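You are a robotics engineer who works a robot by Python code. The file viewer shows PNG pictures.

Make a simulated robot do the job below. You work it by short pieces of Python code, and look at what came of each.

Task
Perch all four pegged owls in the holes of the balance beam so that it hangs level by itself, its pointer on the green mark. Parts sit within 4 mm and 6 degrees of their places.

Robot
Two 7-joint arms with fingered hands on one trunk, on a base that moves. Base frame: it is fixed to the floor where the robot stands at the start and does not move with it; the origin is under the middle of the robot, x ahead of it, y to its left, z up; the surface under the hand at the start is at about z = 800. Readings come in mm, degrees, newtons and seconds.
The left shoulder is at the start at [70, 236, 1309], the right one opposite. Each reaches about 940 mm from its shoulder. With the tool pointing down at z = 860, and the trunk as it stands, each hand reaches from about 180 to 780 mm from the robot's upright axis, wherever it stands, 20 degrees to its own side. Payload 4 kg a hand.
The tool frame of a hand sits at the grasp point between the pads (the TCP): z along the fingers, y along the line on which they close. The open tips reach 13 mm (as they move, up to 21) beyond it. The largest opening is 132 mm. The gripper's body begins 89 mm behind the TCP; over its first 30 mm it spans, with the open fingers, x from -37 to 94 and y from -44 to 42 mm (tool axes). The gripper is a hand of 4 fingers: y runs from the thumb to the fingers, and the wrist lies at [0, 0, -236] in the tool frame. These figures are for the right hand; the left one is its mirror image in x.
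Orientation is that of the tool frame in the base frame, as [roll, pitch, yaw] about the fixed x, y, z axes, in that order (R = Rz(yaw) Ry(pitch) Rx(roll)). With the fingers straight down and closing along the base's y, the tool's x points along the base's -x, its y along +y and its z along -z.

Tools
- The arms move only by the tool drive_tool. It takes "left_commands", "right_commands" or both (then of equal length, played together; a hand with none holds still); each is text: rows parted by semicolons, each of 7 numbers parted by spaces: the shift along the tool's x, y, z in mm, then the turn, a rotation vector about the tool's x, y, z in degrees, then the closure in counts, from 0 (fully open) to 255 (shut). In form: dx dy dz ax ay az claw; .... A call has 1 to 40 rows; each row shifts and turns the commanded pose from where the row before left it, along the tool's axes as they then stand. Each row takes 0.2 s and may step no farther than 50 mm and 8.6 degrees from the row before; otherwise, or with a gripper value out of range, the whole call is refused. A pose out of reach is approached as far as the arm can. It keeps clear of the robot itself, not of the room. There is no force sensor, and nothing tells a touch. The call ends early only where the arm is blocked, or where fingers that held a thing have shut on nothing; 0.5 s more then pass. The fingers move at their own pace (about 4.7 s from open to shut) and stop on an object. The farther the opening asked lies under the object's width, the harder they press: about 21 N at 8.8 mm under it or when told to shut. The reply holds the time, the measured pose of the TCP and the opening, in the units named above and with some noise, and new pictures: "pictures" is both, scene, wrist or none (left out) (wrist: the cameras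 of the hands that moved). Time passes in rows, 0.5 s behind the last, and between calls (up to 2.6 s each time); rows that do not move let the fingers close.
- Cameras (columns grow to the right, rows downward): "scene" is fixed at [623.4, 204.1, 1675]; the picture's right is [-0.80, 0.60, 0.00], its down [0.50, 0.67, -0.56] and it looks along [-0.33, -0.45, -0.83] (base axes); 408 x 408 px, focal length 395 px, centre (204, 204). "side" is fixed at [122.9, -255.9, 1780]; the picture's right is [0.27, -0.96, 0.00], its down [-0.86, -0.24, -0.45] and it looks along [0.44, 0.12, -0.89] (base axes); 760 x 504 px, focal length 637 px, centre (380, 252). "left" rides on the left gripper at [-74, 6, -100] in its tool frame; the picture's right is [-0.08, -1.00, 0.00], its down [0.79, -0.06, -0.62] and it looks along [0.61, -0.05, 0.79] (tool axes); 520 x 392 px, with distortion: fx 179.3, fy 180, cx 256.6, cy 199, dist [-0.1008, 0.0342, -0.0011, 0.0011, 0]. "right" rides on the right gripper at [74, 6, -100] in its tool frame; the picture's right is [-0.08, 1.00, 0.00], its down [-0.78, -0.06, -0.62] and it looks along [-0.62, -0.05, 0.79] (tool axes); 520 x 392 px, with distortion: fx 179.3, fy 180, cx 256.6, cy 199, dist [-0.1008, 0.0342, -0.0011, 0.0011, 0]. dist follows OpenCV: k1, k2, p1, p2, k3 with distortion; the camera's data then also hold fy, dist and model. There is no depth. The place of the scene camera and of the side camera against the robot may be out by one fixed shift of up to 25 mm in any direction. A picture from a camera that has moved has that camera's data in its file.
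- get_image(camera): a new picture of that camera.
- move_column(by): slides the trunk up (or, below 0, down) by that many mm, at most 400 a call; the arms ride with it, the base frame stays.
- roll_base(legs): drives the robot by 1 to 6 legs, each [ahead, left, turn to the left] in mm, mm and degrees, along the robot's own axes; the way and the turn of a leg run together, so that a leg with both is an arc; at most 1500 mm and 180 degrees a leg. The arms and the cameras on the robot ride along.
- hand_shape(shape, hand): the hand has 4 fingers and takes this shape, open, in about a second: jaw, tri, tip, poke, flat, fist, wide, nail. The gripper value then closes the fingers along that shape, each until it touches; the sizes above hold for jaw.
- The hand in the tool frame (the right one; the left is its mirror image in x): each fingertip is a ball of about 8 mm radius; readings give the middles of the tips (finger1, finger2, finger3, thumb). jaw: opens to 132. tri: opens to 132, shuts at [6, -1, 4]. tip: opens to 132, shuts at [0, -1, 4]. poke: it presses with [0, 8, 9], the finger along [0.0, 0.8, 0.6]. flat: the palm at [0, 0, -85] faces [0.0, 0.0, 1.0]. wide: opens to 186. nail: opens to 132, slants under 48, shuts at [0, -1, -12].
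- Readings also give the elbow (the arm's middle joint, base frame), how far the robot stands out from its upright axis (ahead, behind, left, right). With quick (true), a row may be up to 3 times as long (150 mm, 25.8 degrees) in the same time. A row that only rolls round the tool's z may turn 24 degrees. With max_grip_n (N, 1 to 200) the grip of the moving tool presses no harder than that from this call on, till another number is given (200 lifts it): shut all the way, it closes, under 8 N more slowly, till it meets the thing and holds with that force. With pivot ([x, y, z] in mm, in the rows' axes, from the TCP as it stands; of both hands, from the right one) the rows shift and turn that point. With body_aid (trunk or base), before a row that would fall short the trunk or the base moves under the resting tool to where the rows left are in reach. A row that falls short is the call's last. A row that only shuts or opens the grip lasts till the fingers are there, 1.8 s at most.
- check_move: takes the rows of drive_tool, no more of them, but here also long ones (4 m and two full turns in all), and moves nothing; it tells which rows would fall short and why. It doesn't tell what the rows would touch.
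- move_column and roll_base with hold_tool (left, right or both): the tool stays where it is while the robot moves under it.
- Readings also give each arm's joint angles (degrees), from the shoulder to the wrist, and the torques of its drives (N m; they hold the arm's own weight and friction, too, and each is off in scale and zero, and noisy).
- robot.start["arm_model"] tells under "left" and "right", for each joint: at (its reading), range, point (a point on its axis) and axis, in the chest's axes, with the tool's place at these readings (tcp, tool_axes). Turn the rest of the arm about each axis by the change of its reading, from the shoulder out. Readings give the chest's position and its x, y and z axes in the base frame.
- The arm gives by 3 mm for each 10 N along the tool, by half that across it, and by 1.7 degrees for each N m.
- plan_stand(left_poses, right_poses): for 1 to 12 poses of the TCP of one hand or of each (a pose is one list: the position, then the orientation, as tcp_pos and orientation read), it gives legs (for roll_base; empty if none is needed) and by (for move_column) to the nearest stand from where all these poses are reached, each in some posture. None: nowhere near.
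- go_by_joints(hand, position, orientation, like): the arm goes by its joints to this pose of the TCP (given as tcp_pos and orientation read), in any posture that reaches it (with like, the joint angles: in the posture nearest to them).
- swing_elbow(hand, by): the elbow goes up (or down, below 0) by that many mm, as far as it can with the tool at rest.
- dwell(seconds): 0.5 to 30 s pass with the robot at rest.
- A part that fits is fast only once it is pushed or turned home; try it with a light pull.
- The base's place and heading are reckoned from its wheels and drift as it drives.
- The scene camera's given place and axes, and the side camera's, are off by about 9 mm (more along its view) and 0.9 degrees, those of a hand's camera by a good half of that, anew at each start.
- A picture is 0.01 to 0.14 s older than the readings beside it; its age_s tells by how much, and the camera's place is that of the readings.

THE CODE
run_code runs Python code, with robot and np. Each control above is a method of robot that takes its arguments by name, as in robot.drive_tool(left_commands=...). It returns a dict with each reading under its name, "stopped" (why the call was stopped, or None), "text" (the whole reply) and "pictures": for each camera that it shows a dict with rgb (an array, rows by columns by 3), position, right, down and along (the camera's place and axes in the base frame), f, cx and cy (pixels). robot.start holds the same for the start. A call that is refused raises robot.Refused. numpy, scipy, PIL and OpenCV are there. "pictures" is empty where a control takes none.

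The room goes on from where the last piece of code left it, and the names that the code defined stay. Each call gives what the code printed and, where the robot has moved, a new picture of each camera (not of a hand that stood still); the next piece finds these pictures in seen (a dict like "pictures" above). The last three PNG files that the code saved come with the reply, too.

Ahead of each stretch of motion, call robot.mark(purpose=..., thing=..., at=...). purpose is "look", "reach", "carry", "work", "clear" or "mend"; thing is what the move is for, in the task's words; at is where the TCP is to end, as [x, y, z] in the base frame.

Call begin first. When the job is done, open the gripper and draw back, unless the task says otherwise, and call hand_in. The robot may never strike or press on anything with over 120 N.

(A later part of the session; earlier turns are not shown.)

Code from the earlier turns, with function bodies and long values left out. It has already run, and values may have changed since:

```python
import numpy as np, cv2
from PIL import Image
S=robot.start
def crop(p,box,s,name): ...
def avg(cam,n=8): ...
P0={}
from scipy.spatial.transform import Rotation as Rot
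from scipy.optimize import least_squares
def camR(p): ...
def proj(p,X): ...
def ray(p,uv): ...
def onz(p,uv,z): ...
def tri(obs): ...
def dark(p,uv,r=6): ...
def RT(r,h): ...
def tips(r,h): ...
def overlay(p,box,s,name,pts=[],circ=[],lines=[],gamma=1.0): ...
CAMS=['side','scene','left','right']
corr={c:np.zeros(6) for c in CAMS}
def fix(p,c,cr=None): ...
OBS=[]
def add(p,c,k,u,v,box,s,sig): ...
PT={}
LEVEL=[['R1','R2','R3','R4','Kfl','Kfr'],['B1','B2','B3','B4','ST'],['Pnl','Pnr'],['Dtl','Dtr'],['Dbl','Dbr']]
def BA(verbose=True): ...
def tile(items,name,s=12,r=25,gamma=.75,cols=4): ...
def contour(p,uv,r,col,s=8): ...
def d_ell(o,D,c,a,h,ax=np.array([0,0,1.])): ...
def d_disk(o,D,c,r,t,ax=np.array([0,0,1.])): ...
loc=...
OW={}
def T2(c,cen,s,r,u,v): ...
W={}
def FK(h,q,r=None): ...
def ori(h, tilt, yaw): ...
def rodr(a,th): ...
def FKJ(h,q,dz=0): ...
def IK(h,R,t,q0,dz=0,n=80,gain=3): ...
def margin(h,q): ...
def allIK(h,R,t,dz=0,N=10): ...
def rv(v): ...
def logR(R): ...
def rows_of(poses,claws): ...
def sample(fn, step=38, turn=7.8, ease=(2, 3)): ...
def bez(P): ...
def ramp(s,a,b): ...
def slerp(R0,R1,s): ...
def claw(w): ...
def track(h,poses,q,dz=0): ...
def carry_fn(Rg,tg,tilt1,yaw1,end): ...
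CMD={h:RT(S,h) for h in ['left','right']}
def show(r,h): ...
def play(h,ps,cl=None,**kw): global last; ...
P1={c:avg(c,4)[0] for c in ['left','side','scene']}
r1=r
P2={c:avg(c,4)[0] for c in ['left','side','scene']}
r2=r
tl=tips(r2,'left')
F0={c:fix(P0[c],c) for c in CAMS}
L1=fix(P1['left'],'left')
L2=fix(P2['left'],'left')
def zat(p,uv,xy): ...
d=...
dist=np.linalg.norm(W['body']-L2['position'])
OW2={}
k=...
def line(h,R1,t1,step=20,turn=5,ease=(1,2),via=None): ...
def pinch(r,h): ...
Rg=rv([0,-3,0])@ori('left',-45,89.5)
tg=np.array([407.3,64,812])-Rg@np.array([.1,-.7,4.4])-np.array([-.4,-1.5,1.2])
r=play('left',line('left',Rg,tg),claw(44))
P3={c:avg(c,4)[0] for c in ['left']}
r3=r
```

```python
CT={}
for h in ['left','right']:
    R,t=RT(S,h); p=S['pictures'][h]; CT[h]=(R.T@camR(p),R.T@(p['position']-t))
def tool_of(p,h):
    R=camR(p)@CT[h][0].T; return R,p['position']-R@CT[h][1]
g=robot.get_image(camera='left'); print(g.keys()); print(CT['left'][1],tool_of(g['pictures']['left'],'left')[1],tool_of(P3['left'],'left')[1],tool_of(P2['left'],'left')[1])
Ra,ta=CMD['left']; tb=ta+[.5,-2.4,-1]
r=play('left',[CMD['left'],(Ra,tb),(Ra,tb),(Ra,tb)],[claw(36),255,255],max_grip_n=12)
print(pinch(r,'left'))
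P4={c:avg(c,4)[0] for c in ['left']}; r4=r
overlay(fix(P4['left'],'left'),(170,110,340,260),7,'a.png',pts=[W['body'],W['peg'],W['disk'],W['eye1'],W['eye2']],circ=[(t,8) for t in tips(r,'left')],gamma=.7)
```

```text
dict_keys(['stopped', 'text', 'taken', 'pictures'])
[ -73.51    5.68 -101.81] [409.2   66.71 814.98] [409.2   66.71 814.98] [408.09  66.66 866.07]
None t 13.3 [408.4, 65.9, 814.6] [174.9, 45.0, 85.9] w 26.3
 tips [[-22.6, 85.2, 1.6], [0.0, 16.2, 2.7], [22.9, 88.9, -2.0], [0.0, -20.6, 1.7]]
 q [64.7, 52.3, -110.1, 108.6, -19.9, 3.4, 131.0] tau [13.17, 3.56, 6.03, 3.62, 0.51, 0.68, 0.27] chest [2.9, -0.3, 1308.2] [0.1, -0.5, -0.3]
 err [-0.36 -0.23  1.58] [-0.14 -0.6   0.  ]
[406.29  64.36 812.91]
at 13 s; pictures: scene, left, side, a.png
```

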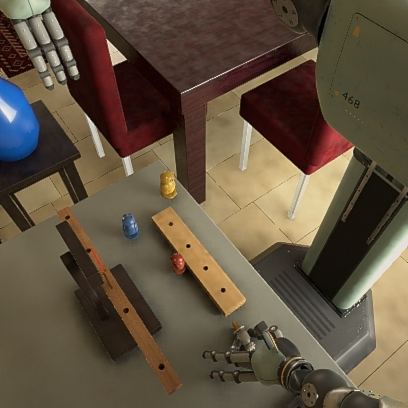

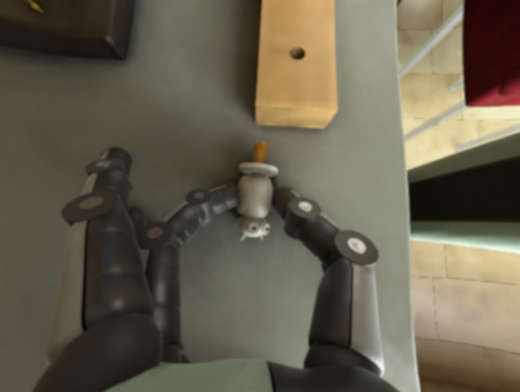

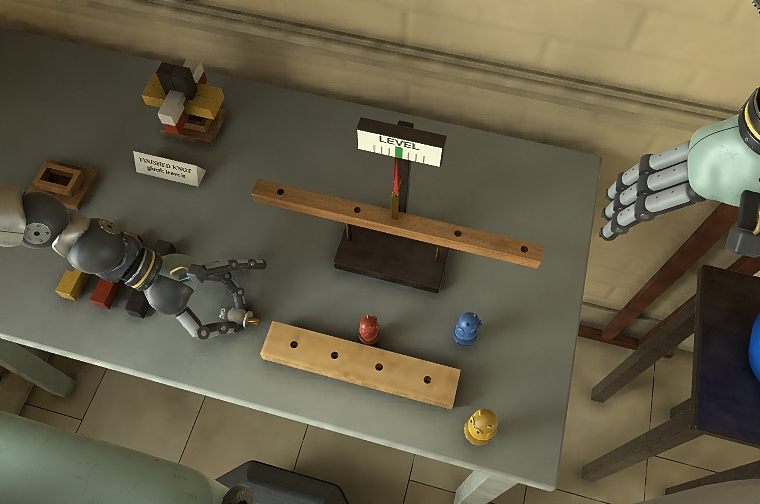

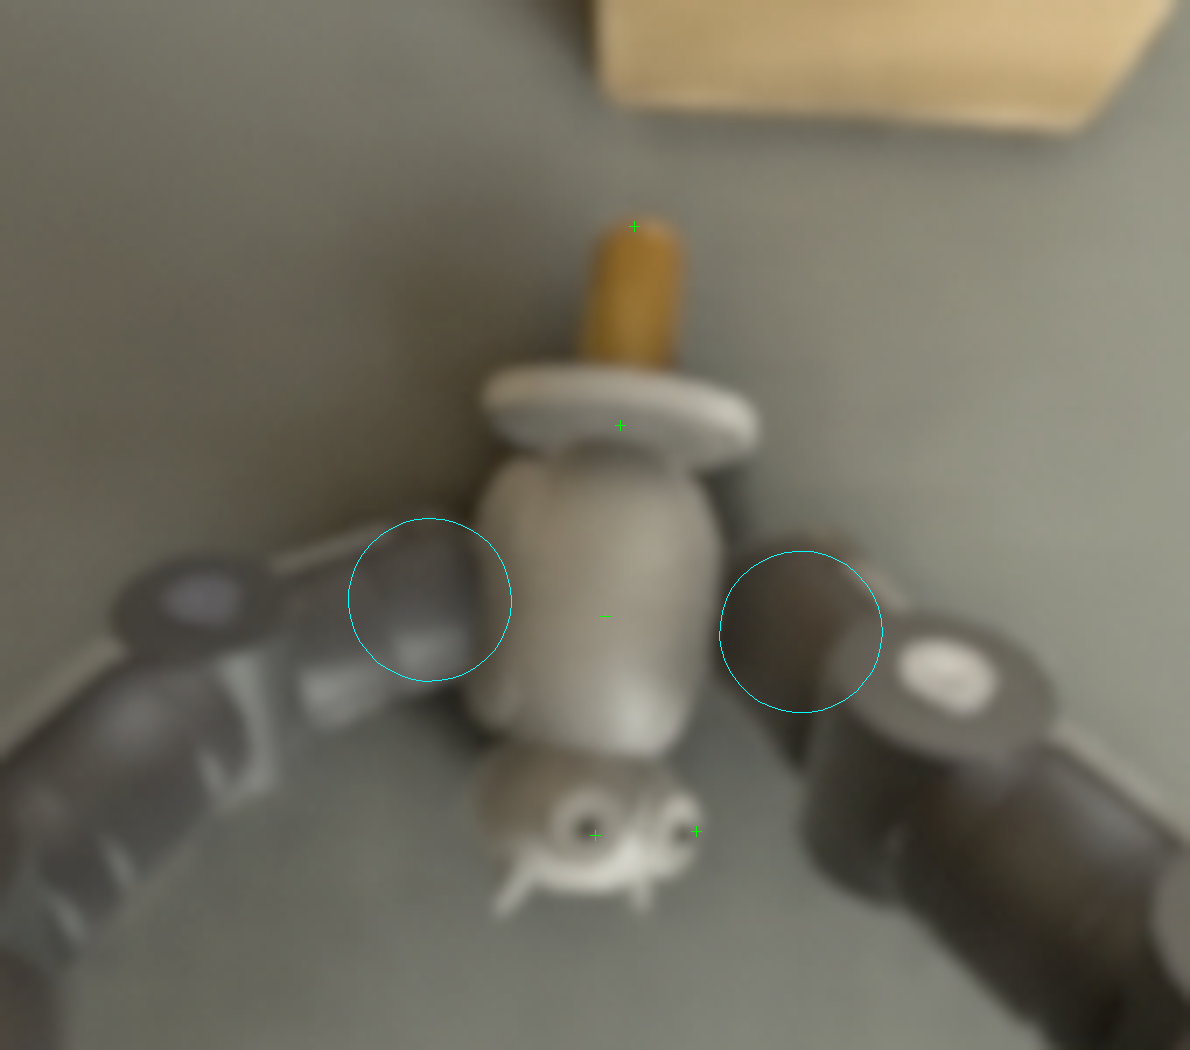

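```python
Rm,tm=RT(r4,'left')
axT=Rm.T@np.array([.05,1,-.07]); axT/=np.linalg.norm(axT); cT=Rm.T@(np.array([408,63.5,811.5])-tm); print(axT,cT)
def align(R,axT,target=np.array([0,0,1.])):
    a=R@axT; c=np.cross(a,target); return Rot.from_rotvec(c/ (np.linalg.norm(c)+1e-12)*np.arctan2(np.linalg.norm(c),a@target)).as_matrix()@R
Re=align(ori('left',49,-60),axT); te=PT['B4']+[0,0,39+22]-Re@cT
Ra,ta=CMD['left']
pos=bez([ta,ta+[0,0,230],(430,-130,1050),te+[-40,40,60],te])
def base(a): return ori('left',45+4*a,-90+30*a)@rv([0,0,-180*(1-a)])
e0=logR(Ra@base(0).T); e1=logR(Re@base(1).T); print(e0,e1)
def fn(s):
    a=ramp(s,.05,.93); return rv(e0*(1-a)+e1*a)@base(a),pos(s)
ps=sample(fn,turn=8.2,ease=(3,3)); print(len(ps)); print(np.array([p[1] for p in ps]).round())
ck=robot.check_move(left_commands=rows_of(ps,255))['text']; print(ck)
if ck.startswith('every'):
    robot.mark(purpose='carry',thing='white owl',at=(te-[0,0,42]).round().tolist())
    r=play('left',ps)
    P5={c:avg(c,4)[0] for c in CAMS}; r5=r; print(tool_of(P5['left'],'left')[1])
    overlay(fix(P5['left'],'left'),(170,80,340,260),7,'a.png',pts=[PT['B4'],PT['B3']],circ=[(t,8) for t in tips(r,'left')],gamma=.7)
```

```text
[ 0.75  0.04 -0.66] [ 0.48 -0.57  3.87]
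[ 0.01 -3.   -0.5 ] [-1.08  1.81  0.  ]
25
[[ 409.   66.  813.]
 [ 409.   66.  822.]
 [ 409.   65.  841.]
 [ 409.   61.  869.]
 [ 411.   52.  901.]
 [ 413.   40.  929.]
 [ 416.   24.  952.]
 [ 420.    6.  972.]
 [ 425.  -15.  988.]
 [ 431.  -38. 1002.]
 [ 439.  -62. 1013.]
 [ 447.  -88. 1021.]
 [ 456. -114. 1027.]
 [ 466. -140. 1031.]
 [ 477. -166. 1033.]
 [ 488. -192. 1034.]
 [ 500. -217. 1033.]
 [ 512. -240. 1031.]
 [ 524. -262. 1027.]
 [ 536. -283. 1023.]
 [ 548. -301. 1017.]
 [ 559. -316. 1009.]
 [ 566. -327. 1003.]
 [ 576. -338.  994.]
 [ 580. -343.  987.]]
every row is in reach
left fingertips at the last pose, as now bent (base frame): [[497.0, -373.0, 975.0], [566.0, -352.0, 989.0], [509.0, -398.0, 1012.0], [598.0, -333.0, 988.0]]
stopped in row 4 (left hand): the held thing left the tool; the commanded pose is now the measured one t 14.3 [407.1, 59.0, 871.2] [172.4, 44.7, 82.0] w 10.5
 tips [[-22.7, 95.1, -7.2], [0.4, 11.0, 4.9], [23.8, 96.0, -7.0], [0.2, -14.9, 3.3]]
 q [70.9, 55.2, -109.1, 116.3, -24.4, 1.7, 134.0] tau [14.17, 2.82, 8.04, 3.02, 1.28, 0.67, 0.05] chest [2.6, -0.5, 1308.3] [0.1, -0.5, -0.3]
 err [0. 0. 0.] [0. 0. 0.]
clock: 14.3
left_tcp_pos: [407.1, 59.0, 871.2]
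left_orientation: [172.4, 44.7, 82.0]
left_width: 10.5
left_shape: tip
left_fingertips: [[-22.7, 95.1, -7.2], [0.4, 11.0, 4.9], [23.8, 96.0, -7.0], [0.2, -14.9, 3.3]]
left_joint angles: [70.9, 55.2, -109.1, 116.3, -24.4, 1.7, 134.0]
left_joint torques: [14.17, 2.82, 8.04, 3.02, 1.28, 0.67, 0.05]
left_elbow: [274.0, 505.6, 1223.7]
right_tcp_pos: [479.9, -463.3, 1221.7]
right_orientation: [179.9, -0.1, -179.9]
right_width: 131.7
right_shape: jaw
right_fingertips: [[22.7, 74.3, 4.5], [-0.3, 74.4, 5.2], [-23.2, 74.0, 5.0], [0.0, -74.8, 3.6]]
right_joint angles: [-18.5, 136.1, 17.3, 94.8, -77.1, 42.3, 24.8]
right_joint torques: [8.9, 12.3, 5.62, -8.27, 0.03, -0.08, -0.07]
right_elbow: [181.7, -470.3, 1545.5]
left joints allow a turn about the tool's z of: [310.0, -40.0]
trunk travel left (down, up): [-788.0, 152.0]
robot x, y, heading: [0.1, -0.5, -0.3]
stands out: [533.0, 288.0, 579.0, 550.0]
chest position: [2.6, -0.5, 1308.3]
chest axes: [[1.0, 0.0, -0.0027], [0.0, 1.0, 0.0006], [0.0027, -0.0006, 1.0]]
stopped in row 4 (left hand): the held thing left the tool; the commanded pose is now the measured one
[409.3   56.97 868.65]
at 14 s; pictures: scene, left, side, a.png
```

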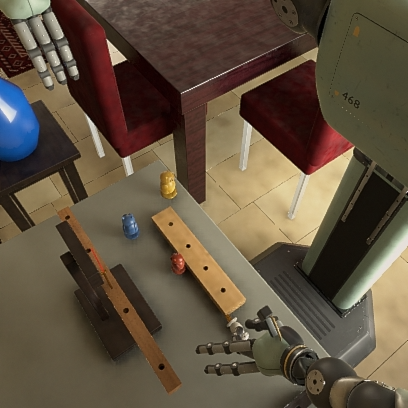

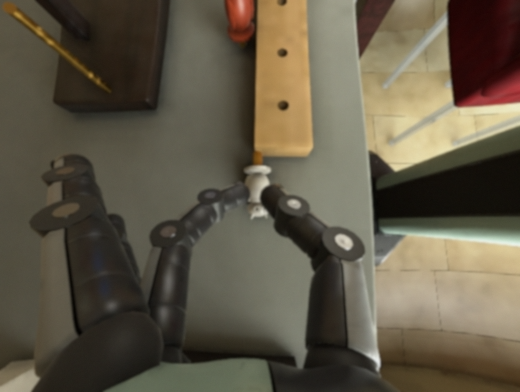

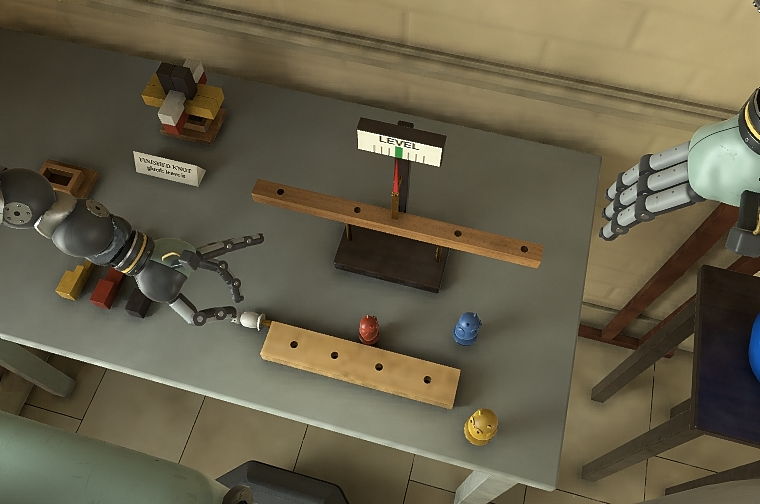

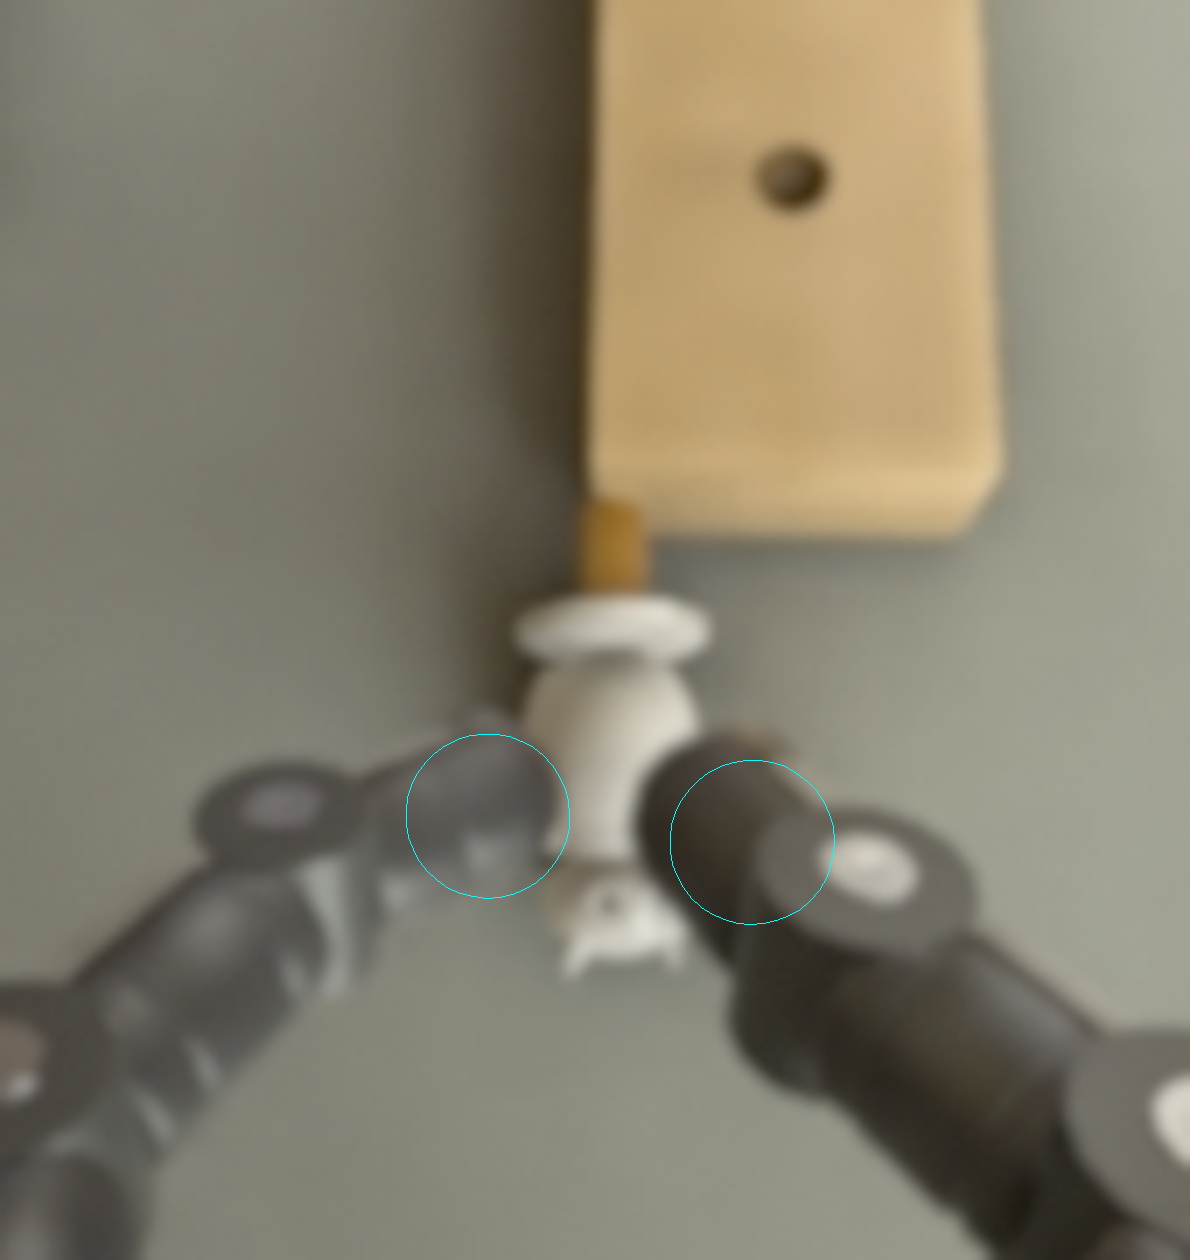

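```python
CT['left']=(CT['left'][0],np.array([-74,6,-100.])); CT['right']=(CT['right'][0],np.array([74,6,-100.]))
for P,rr in [(P0,S),(P1,r1),(P2,r2),(P3,r3),(P4,r4),(P5,r5)]:
    R,t=tool_of(P['left'],'left'); R2,t2=RT(rr,'left'); print(t,t-t2,logR(R@R2.T),P['left']['age_s'])
overlay(fix(P3['left'],'left'),(0,0,420,300),3.5,'a.png',pts=[PT[k] for k in ['R1','Kfl','Knl','Pnl']]+[np.r_[PT[k][:2],800] for k in ['Kfl','Knl','Pnl']],gamma=.6)
overlay(fix(P5['left'],'left'),(0,0,420,300),3.5,'b.png',pts=[PT[k] for k in ['R1','R2','Kfl','Knl','Pnl']]+[np.r_[PT[k][:2],800] for k in ['Kfl','Knl','Pnl']],gamma=.6)
R,t=tool_of(P5['left'],'left'); T=np.array(r5['left_fingertips'])@R.T+t
a=overlay(fix(P5['side'],'side'),(170,225,290,345),8,None,circ=[(x,8) for x in T],gamma=.6)
b=overlay(fix(P5['scene'],'scene'),(190,300,270,380),12,None,circ=[(x,8) for x in T],gamma=.6)
Image.fromarray(np.hstack([a,b])).save('c.png')
```

```text
[ 409.42   35.88 1214.01] [-0.48 -0.32  1.81] [ 0. -0. -0.] 0.032
[408.63  75.48 987.75] [1.63 0.48 0.85] [-0.12 -0.02 -0.2 ] 0.047
[407.76  68.15 867.2 ] [-0.84  1.95 -0.2 ] [-0.14 -0.09 -0.12] 0.023
[408.84  68.34 815.89] [ 1.94 -0.76  0.09] [ 0.07 -0.27  0.09] 0.029
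[409.48  67.18 815.68] [1.08 1.28 1.08] [-0.04 -0.17  0.11] 0.052
[408.97  58.61 869.55] [ 1.87 -0.39 -1.65] [-0.03 -0.15  0.  ] 0.044
at 14 s; pictures: a.png, b.png, c.png
```

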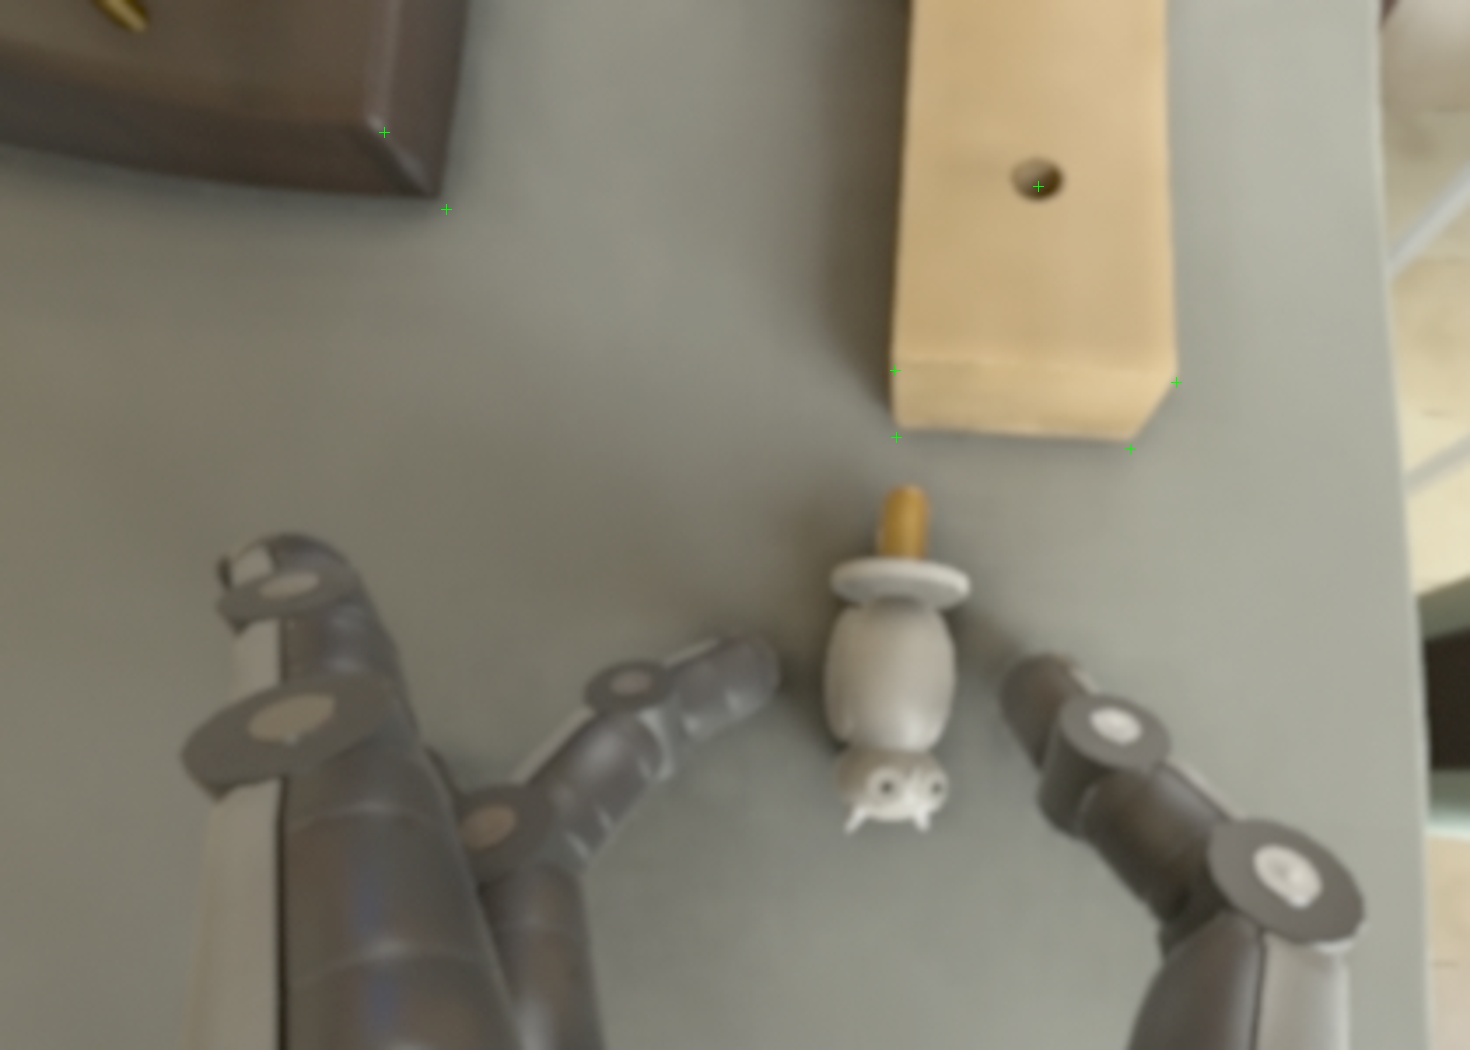

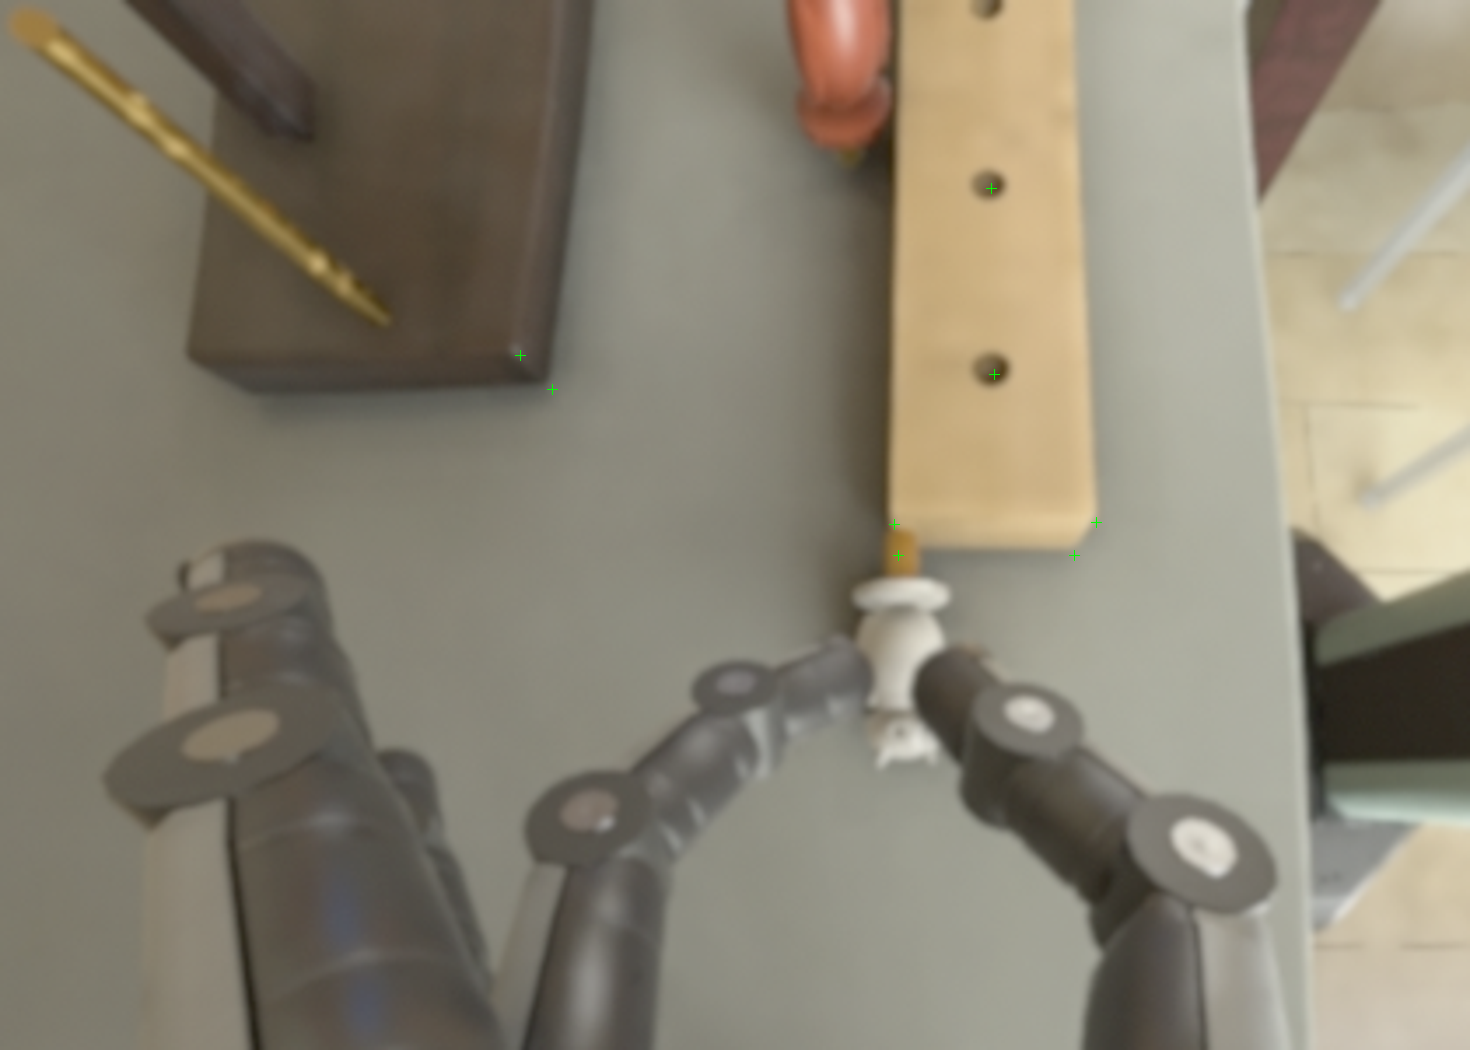

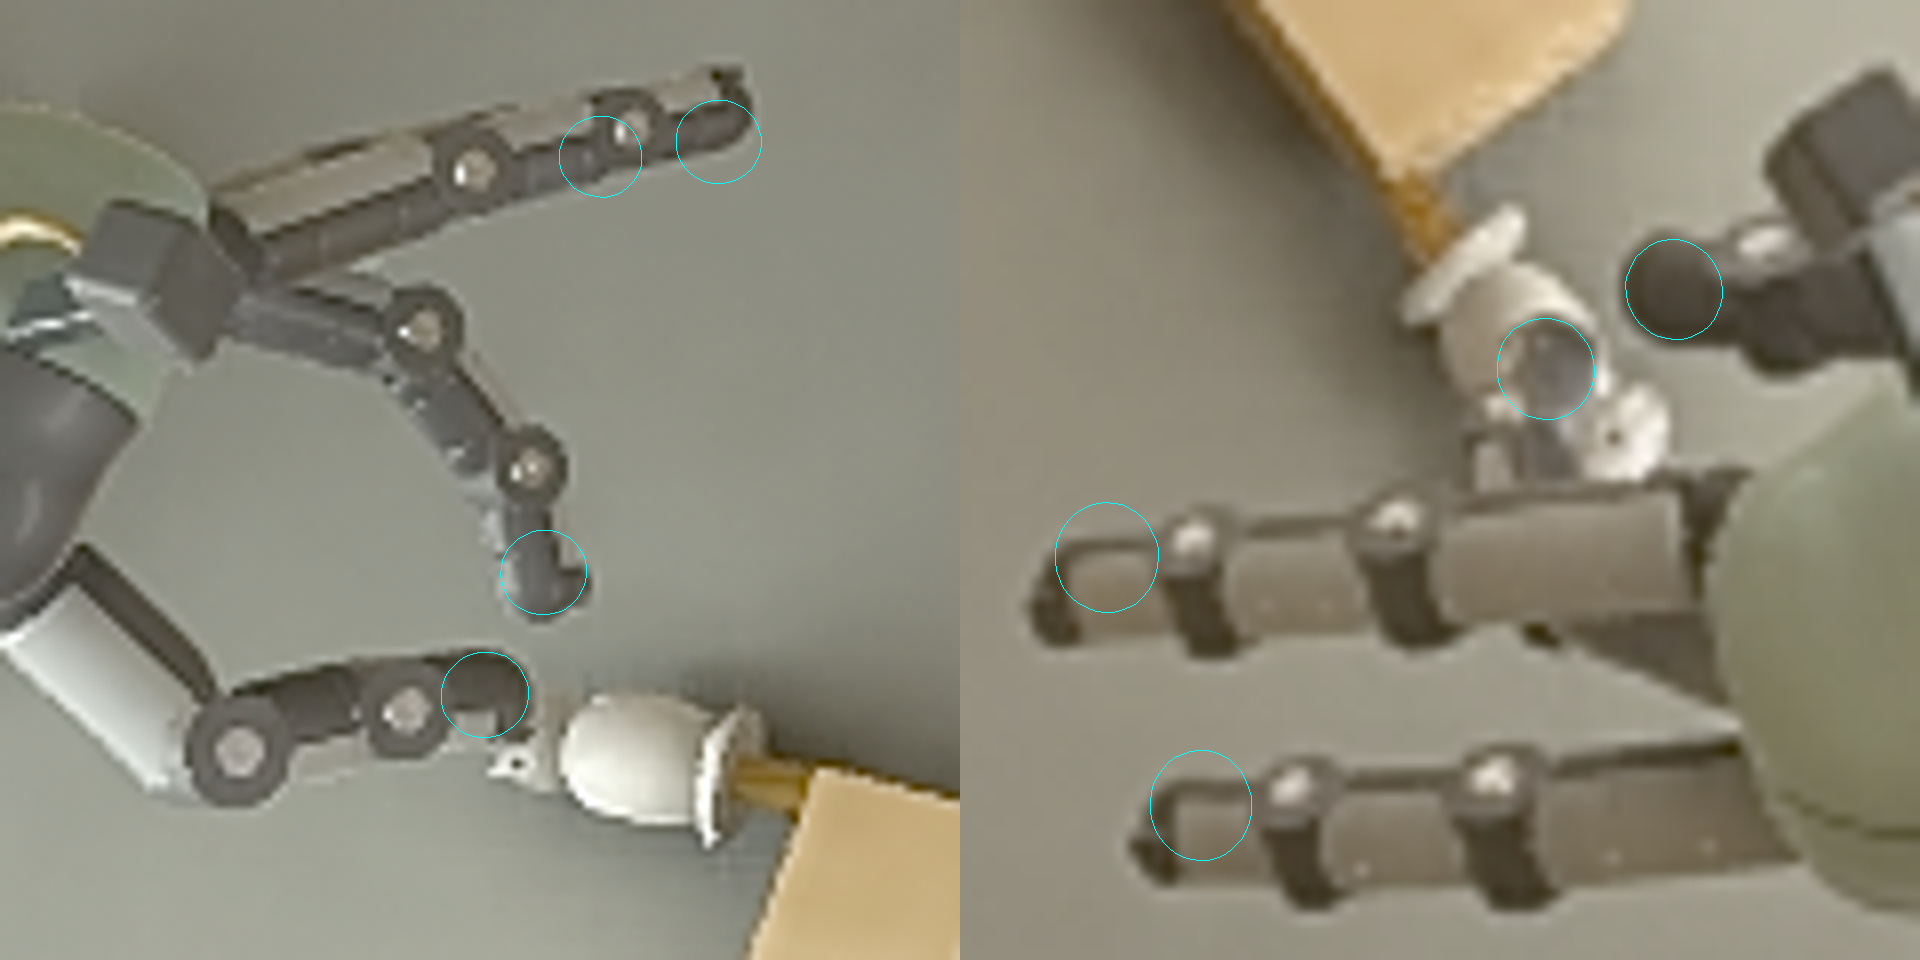

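```python
def nomR(h):
    M=np.array([[-.08,-1,0],[.785,-.06,-.617],[.615,-.05,.787]]).T if h=='left' else np.array([[-.08,1,0],[-.785,-.06,-.617],[-.615,-.05,.787]]).T
    U,_,Vt=np.linalg.svd(M); return U@Vt
def repose(p,r,h):
    R,t=RT(r,h); p['given']=p.get('given',p['position']); p['position']=t+R@CT[h][1]; p['right'],p['down'],p['along']=(R@nomR(h)).T
for P,rr in [(P0,S),(P1,r1),(P2,r2),(P3,r3),(P4,r4),(P5,r5)]: repose(P['left'],rr,'left')
repose(P0['right'],r1,'right')
add(P3['left'],'left','R1',1037,179,(0,0),3.5,.5); add(P3['left'],'left','Pnl',376,124,(0,0),3.5,1); add(P3['left'],'left','Knl',1178,370,(0,0),3.5,1); add(P3['left'],'left','Kfl',891,358,(0,0),3.5,1)
add(P3['left'],'left','Tk',1130,440,(0,0),3.5,.8); add(P2['left'],'left','Tk',915,428,(0,0),3,.8); add(P1['left'],'left','Tk',629,223,(0,0),3,.8); add(P0['side'],'side','Tk',248,316,(200,280),4,.8)
add(P3['left'],'left','Tp',438,198,(0,0),3.5,.8); add(P2['left'],'left','Tp',436,225,(0,0),3,.8); add(P0['side'],'side','Tp',377,668,(240,100),4,.8)
LEVEL.append(['Tk','Tp'])
d3=dict(eye1=(583,804),eye2=(681,806),peg=(627,206),body=(590,582),disk=(611,398),head=(592,790))
for n,(a,b,c,e) in d.items():
    sg=.5 if n[:3]=='eye' else .9
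    add(P0['side'],'side','w'+n,*a,(213,292),12,sg); add(P0['scene'],'scene','w'+n,*b,(224,317),15,sg); add(P2['left'],'left','w'+n,*c,(210,145),12,sg); add(P1['left'],'left','w'+n,*e,(210,95),14,sg); add(P3['left'],'left','w'+n,*d3[n],(170,110),7,sg)
BA()
print('tips at grasp',tips(r4,'left'))
print('post top',zat(fix(P5['left'],'left'),np.array([35,28])/3.5,(582.3,-72)))
```

```text
side [-8.62 16.3  13.73 -0.03  0.4   0.44] [2.42 2.09 1.29 0.14 0.15 0.11]
scene [ 8.61 -0.85 22.11 -0.07 -0.4  -0.48] [1.78 1.61 1.19 0.11 0.13 0.1 ]
left [ 1.8  -2.99  2.85  0.09 -0.04 -0.31] [0.46 0.42 0.74 0.11 0.09 0.11]
right [ 5.29 -1.6   1.76  0.27 -0.44 -0.09] [0.76 0.75 1.11 0.13 0.12 0.09]
B1 [581.88  35.04 923.87] [0.5  0.49 0.83]
B2 [581.99 -88.87 923.96] [0.51 0.52 0.83]
B3 [ 582.56 -245.06  923.65] [0.73 0.61 0.88]
B4 [ 582.76 -345.15  923.69] [0.74 0.66 0.85]
Dbl [ 591.1   -91.4  1069.82] [1.26 1.32 1.48]
Dbr [ 591.3  -202.74 1069.77] [1.37 1.1  1.51]
Dtl [ 591.84  -91.5  1109.95] [1.22 1.33 1.3 ]
Dtr [ 592.3  -202.22 1110.08] [1.3  1.09 1.33]
Kfl [409.99   3.27 824.91] [0.57 0.63 0.8 ]
Kfr [ 411.08 -297.82  824.95] [1.01 0.97 0.82]
Knl [353.86   3.4  827.23] [0.74 0.87 1.43]
Knr [ 355.41 -297.58  826.81] [1.02 0.99 2.28]
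PV [ 581.29 -146.24  994.37] [1.04 0.98 1.67]
Pnl [533.64 -58.4  818.49] [0.74 0.73 0.9 ]
Pnr [ 533.75 -236.78  818.39] [1.04 1.04 1.03]
R1 [382.13 -42.42 824.85] [0.36 0.35 0.71]
R2 [ 382.21 -107.54  825.05] [0.41 0.37 0.73]
R3 [ 382.2  -177.41  824.88] [0.5  0.4  0.76]
R4 [ 382.28 -252.61  825.06] [0.61 0.48 0.79]
ST [ 582.23 -147.15  923.65] [1.07 1.06 0.9 ]
Tk [353.6    2.88 800.  ] [0.6  0.65 1.13]
Tp [534.65 -59.5  800.02] [1.02 0.99 1.12]
wbody [407.46  63.95 808.18] [0.59 0.53 2.55]
wdisk [406.69  44.73 810.47] [0.62 0.64 2.24]
weye1 [406.98  86.12 819.65] [0.44 0.37 1.81]
weye2 [397.72  85.57 816.12] [0.4 0.4 1.7]
whead [406.59  84.8  807.93] [0.64 0.56 2.94]
wpeg [406.18  25.14 814.35] [0.65 0.75 1.95]
shift [-11.61   0.9  -14.25] rms 0.7688476007417185
out left R1 [1.63 0.61]
out left R2 [1.69 0.84]
out left R1 [-1.59 -0.2 ]
out left Tk [2.16 1.1 ]
out left weye1 [1.01 1.1 ]
out left weye2 [0.59 1.07]
out left weye2 [-0.66 -1.1 ]
tips at grasp [[492.35  48.1  834.81]
 [424.67  63.85 813.72]
 [498.2   82.71 805.4 ]
 [387.91  64.87 812.11]]
post top (np.float64(888.5302947677578), array([-0.54,  0.66]))
at 14 s; pictures: none, as the robot has not moved
```

```python
DP={}
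def fix(p,c,cr=None,dp=None):
    cr=corr[c] if cr is None else cr
    dp=DP.get(id(p),np.zeros(6)) if dp is None else dp
    R=rv(dp[3:])@camR(p); q=dict(p); q['position']=p['position']+R@cr[:3]+dp[:3]
    q['right'],q['down'],q['along']=(R@rv(cr[3:])).T; return q
def BA(verbose=True,sp=1.2):
    ids=sorted({o[2] for o in OBS if isinstance(o[2],str)})
    for k in ids:
        if k not in PT: PT[k]=tri([(fix(o[0],o[1]),o[3]) for o in OBS if isinstance(o[2],str) and o[2]==k])[0]
    groups={}
    for i,o in enumerate(OBS): groups.setdefault((id(o[0]),isinstance(o[2],str)),[]).append(i)
    hp=[k[0] for k,g in groups.items() if OBS[g[0]][1] in ('left','right') and k[1]]
    n0=27+3*len(ids)
    x0=np.concatenate([corr[c] for c in CAMS]+[np.zeros(3)]+[PT[k] for k in ids]+[DP.get(k,np.zeros(6)) for k in hp])
    def res(x):
        cr={c:x[6*i:6*i+6] for i,c in enumerate(CAMS)}; sh=x[24:27]; pt={k:x[27+3*i:30+3*i] for i,k in enumerate(ids)}
        dp={k:x[n0+6*i:n0+6*i+6] for i,k in enumerate(hp)}
        e=np.zeros((len(OBS),2))
        for (k,world),g in groups.items():
            p,c=OBS[g[0]][:2]; q=fix(p,c,cr[c],dp.get(k,np.zeros(6)) if world else np.zeros(6))
            X=[pt[OBS[i][2]] if world else OBS[i][2] for i in g]
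            e[g]=(proj(q,X)-np.array([OBS[i][3] for i in g]))/np.array([OBS[i][4] for i in g])[:,None]
        r=[e.ravel()]
        for c in ['side','scene']: r+= [(cr[c][:3]-camR(P0[c]).T@sh)/np.array([5,5,8]),cr[c][3:]/0.55]
        for c in ['left','right']: r+= [cr[c][:3]/np.array([3,3,4.5]),cr[c][3:]/0.4]
        r.append(sh/12)
        for v in dp.values(): r.append(v/np.array([sp]*3+[.13]*3))
        for L in LEVEL:
            z=np.array([pt[k][2] for k in L]); r.append((z-z.mean())/0.4)
        return np.concatenate(r)
    s=least_squares(res,x0,loss='soft_l1',f_scale=2,max_nfev=15); x=s.x
    sd=np.sqrt(np.diag(np.linalg.pinv(s.jac.T@s.jac)))
    for i,c in enumerate(CAMS):
        corr[c]=x[6*i:6*i+6]; print(c,corr[c],sd[6*i:6*i+6])
    for i,k in enumerate(ids):
        PT[k]=x[27+3*i:30+3*i]
        if verbose or k[0] in 'Bw': print(k,PT[k],sd[27+3*i:30+3*i])
    for i,k in enumerate(hp):
        DP[k]=x[n0+6*i:n0+6*i+6]; p=OBS[groups[(k,True)][0]][0]; print('pic',DP[k],'given-read',p['given']-p['position'])
    e=res(x)[:2*len(OBS)].reshape(-1,2); print('shift',x[24:27],'rms',np.sqrt((e**2).mean()))
    for o,ee in zip(OBS,e):
        if abs(ee).max()>2: print('out',o[1],o[2],ee*o[4])
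BA(False,sp=1.5); print(PT['Tk'],PT['R1'])
```

```text
side [-9.46 15.32 13.87 -0.11  0.47  0.55] [2.66 2.36 1.45 0.17 0.18 0.11]
scene [ 7.83 -0.28 22.98  0.01 -0.32 -0.44] [1.88 1.78 1.39 0.14 0.15 0.11]
left [ 3.02 -3.41  2.75  0.06 -0.23 -0.22] [0.63 0.63 0.89 0.18 0.16 0.14]
right [ 5.2  -1.48  1.41  0.35 -0.4  -0.03] [0.9  0.83 1.22 0.21 0.19 0.17]
B1 [581.41  34.23 924.38] [0.76 0.7  1.18]
B2 [581.34 -89.49 924.46] [0.75 0.68 1.17]
B3 [ 581.45 -245.61  924.36] [0.93 0.8  1.21]
B4 [ 581.66 -345.49  924.2 ] [0.95 0.9  1.19]
wbody [407.08  63.34 810.73] [0.88 0.85 2.81]
wdisk [406.25  44.37 812.68] [0.87 0.89 2.49]
weye1 [406.6   85.07 822.36] [0.79 0.76 2.05]
weye2 [397.47  84.68 818.34] [0.79 0.76 2.02]
whead [406.27  83.81 810.47] [0.89 0.86 3.07]
wpeg [405.74  24.88 816.06] [0.87 0.95 2.2 ]
pic [ 0.02 -0.09 -0.44 -0.04  0.03 -0.05] given-read [ 2.14 -0.5  -0.14]
pic [-0.25 -0.55 -0.14 -0.    0.01  0.03] given-read [-0.48 -0.32  1.81]
pic [ 0.56 -0.93 -0.29 -0.08 -0.01 -0.02] given-read [1.55 0.94 0.85]
pic [-0.95  0.55  0.47  0.01  0.03 -0.08] given-read [-1.03  2.24 -0.2 ]
pic [ 0.97 -1.01 -0.44 -0.01 -0.02  0.08] given-read [ 1.33 -0.9   0.11]
shift [-10.78   1.28 -14.36] rms 0.43639038614044573
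[353.72   2.62 800.92] [381.69 -42.62 825.5 ]
at 14 s; pictures: none, as the robot has not moved
```

```python
def snap(r,h,cams=None,n=4):
    P={c:avg(c,n)[0] for c in (cams or [h,'side','scene'])}; repose(P[h],r,h); return P
L5=fix(P5['left'],'left')
pg=onz(L5,(170+614/7,80+497/7),816); dk=onz(L5,(170+612/7,80+630/7),813.5); hd=onz(L5,(170+615/7,80+897/7),811); print(pg,dk,hd)
ax=(hd-pg)/np.linalg.norm(hd-pg); body=dk+19*ax; print(body,ax)
yaw=np.degrees(np.arctan2(ax[1],ax[0])); print(yaw)
Rg=rv(-5*ax)@ori('left',-40,yaw)
want=body-4.5*ax; want[2]=811.5
tg=want-Rg@np.array([0,-.7,4])-np.array([-.5,0,1.5])
robot.mark(purpose='mend',thing='white owl',at=tg.round().tolist())
ps=line('left',Rg,tg,step=12,ease=(3,2),via=[tg+[0,0,40]]); print(len(ps),[p[1][2].round() for p in ps])
r=play('left',ps,claw(44))
print(pinch(r,'left'),tips(r,'left'))
P6=snap(r,'left'); r6=r; print(P6['left']['given']-P6['left']['position'])
overlay(fix(P6['left'],'left'),(170,110,340,260),7,'a.png',pts=[body,pg,dk,hd],circ=[(t,8) for t in tips(r,'left')],gamma=.7)
a=overlay(fix(P6['side'],'side'),(190,255,290,355),9,None,circ=[(x,8) for x in tips(r,'left')],gamma=.6)
b=overlay(fix(P6['scene'],'scene'),(195,295,270,370),12,None,circ=[(x,8) for x in tips(r,'left')],gamma=.6)
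Image.fromarray(np.hstack([a,b])).save('c.png')
```

```text
[406.48   2.2  816.  ] [406.61  21.64 813.5 ] [405.76  60.47 811.  ]
[406.38  40.57 811.88] [-0.01  1.   -0.09]
90.70111814878877
9 [np.float64(871.0), np.float64(869.0), np.float64(865.0), np.float64(858.0), np.float64(847.0), np.float64(836.0), np.float64(825.0), np.float64(817.0), np.float64(813.0)]
None t 16.5 [406.0, 39.8, 818.0] [173.6, 40.3, 87.2] w 43.3
 tips [[-23.4, 103.0, -12.0], [0.2, 30.1, 4.8], [22.3, 101.8, -12.2], [0.1, -30.8, 2.6]]
 q [65.2, 48.1, -109.1, 111.6, -22.7, -7.2, 136.1] tau [12.96, 2.27, 4.96, 1.22, -0.04, -0.44, 0.01] chest [3.6, -0.7, 1309.3] [0.1, -0.5, -0.3]
 err [-1.31  1.13  4.89] [-0.46  0.09  0.18]
[405.95  37.51 815.07] [[506.77  32.16 850.99]
 [436.37  37.55 816.79]
 [507.26  67.07 821.48]
 [375.53  37.47 813.35]]
[ 1.27 -0.01 -0.36]
at 16 s; pictures: scene, left, side, a.png, c.png
```

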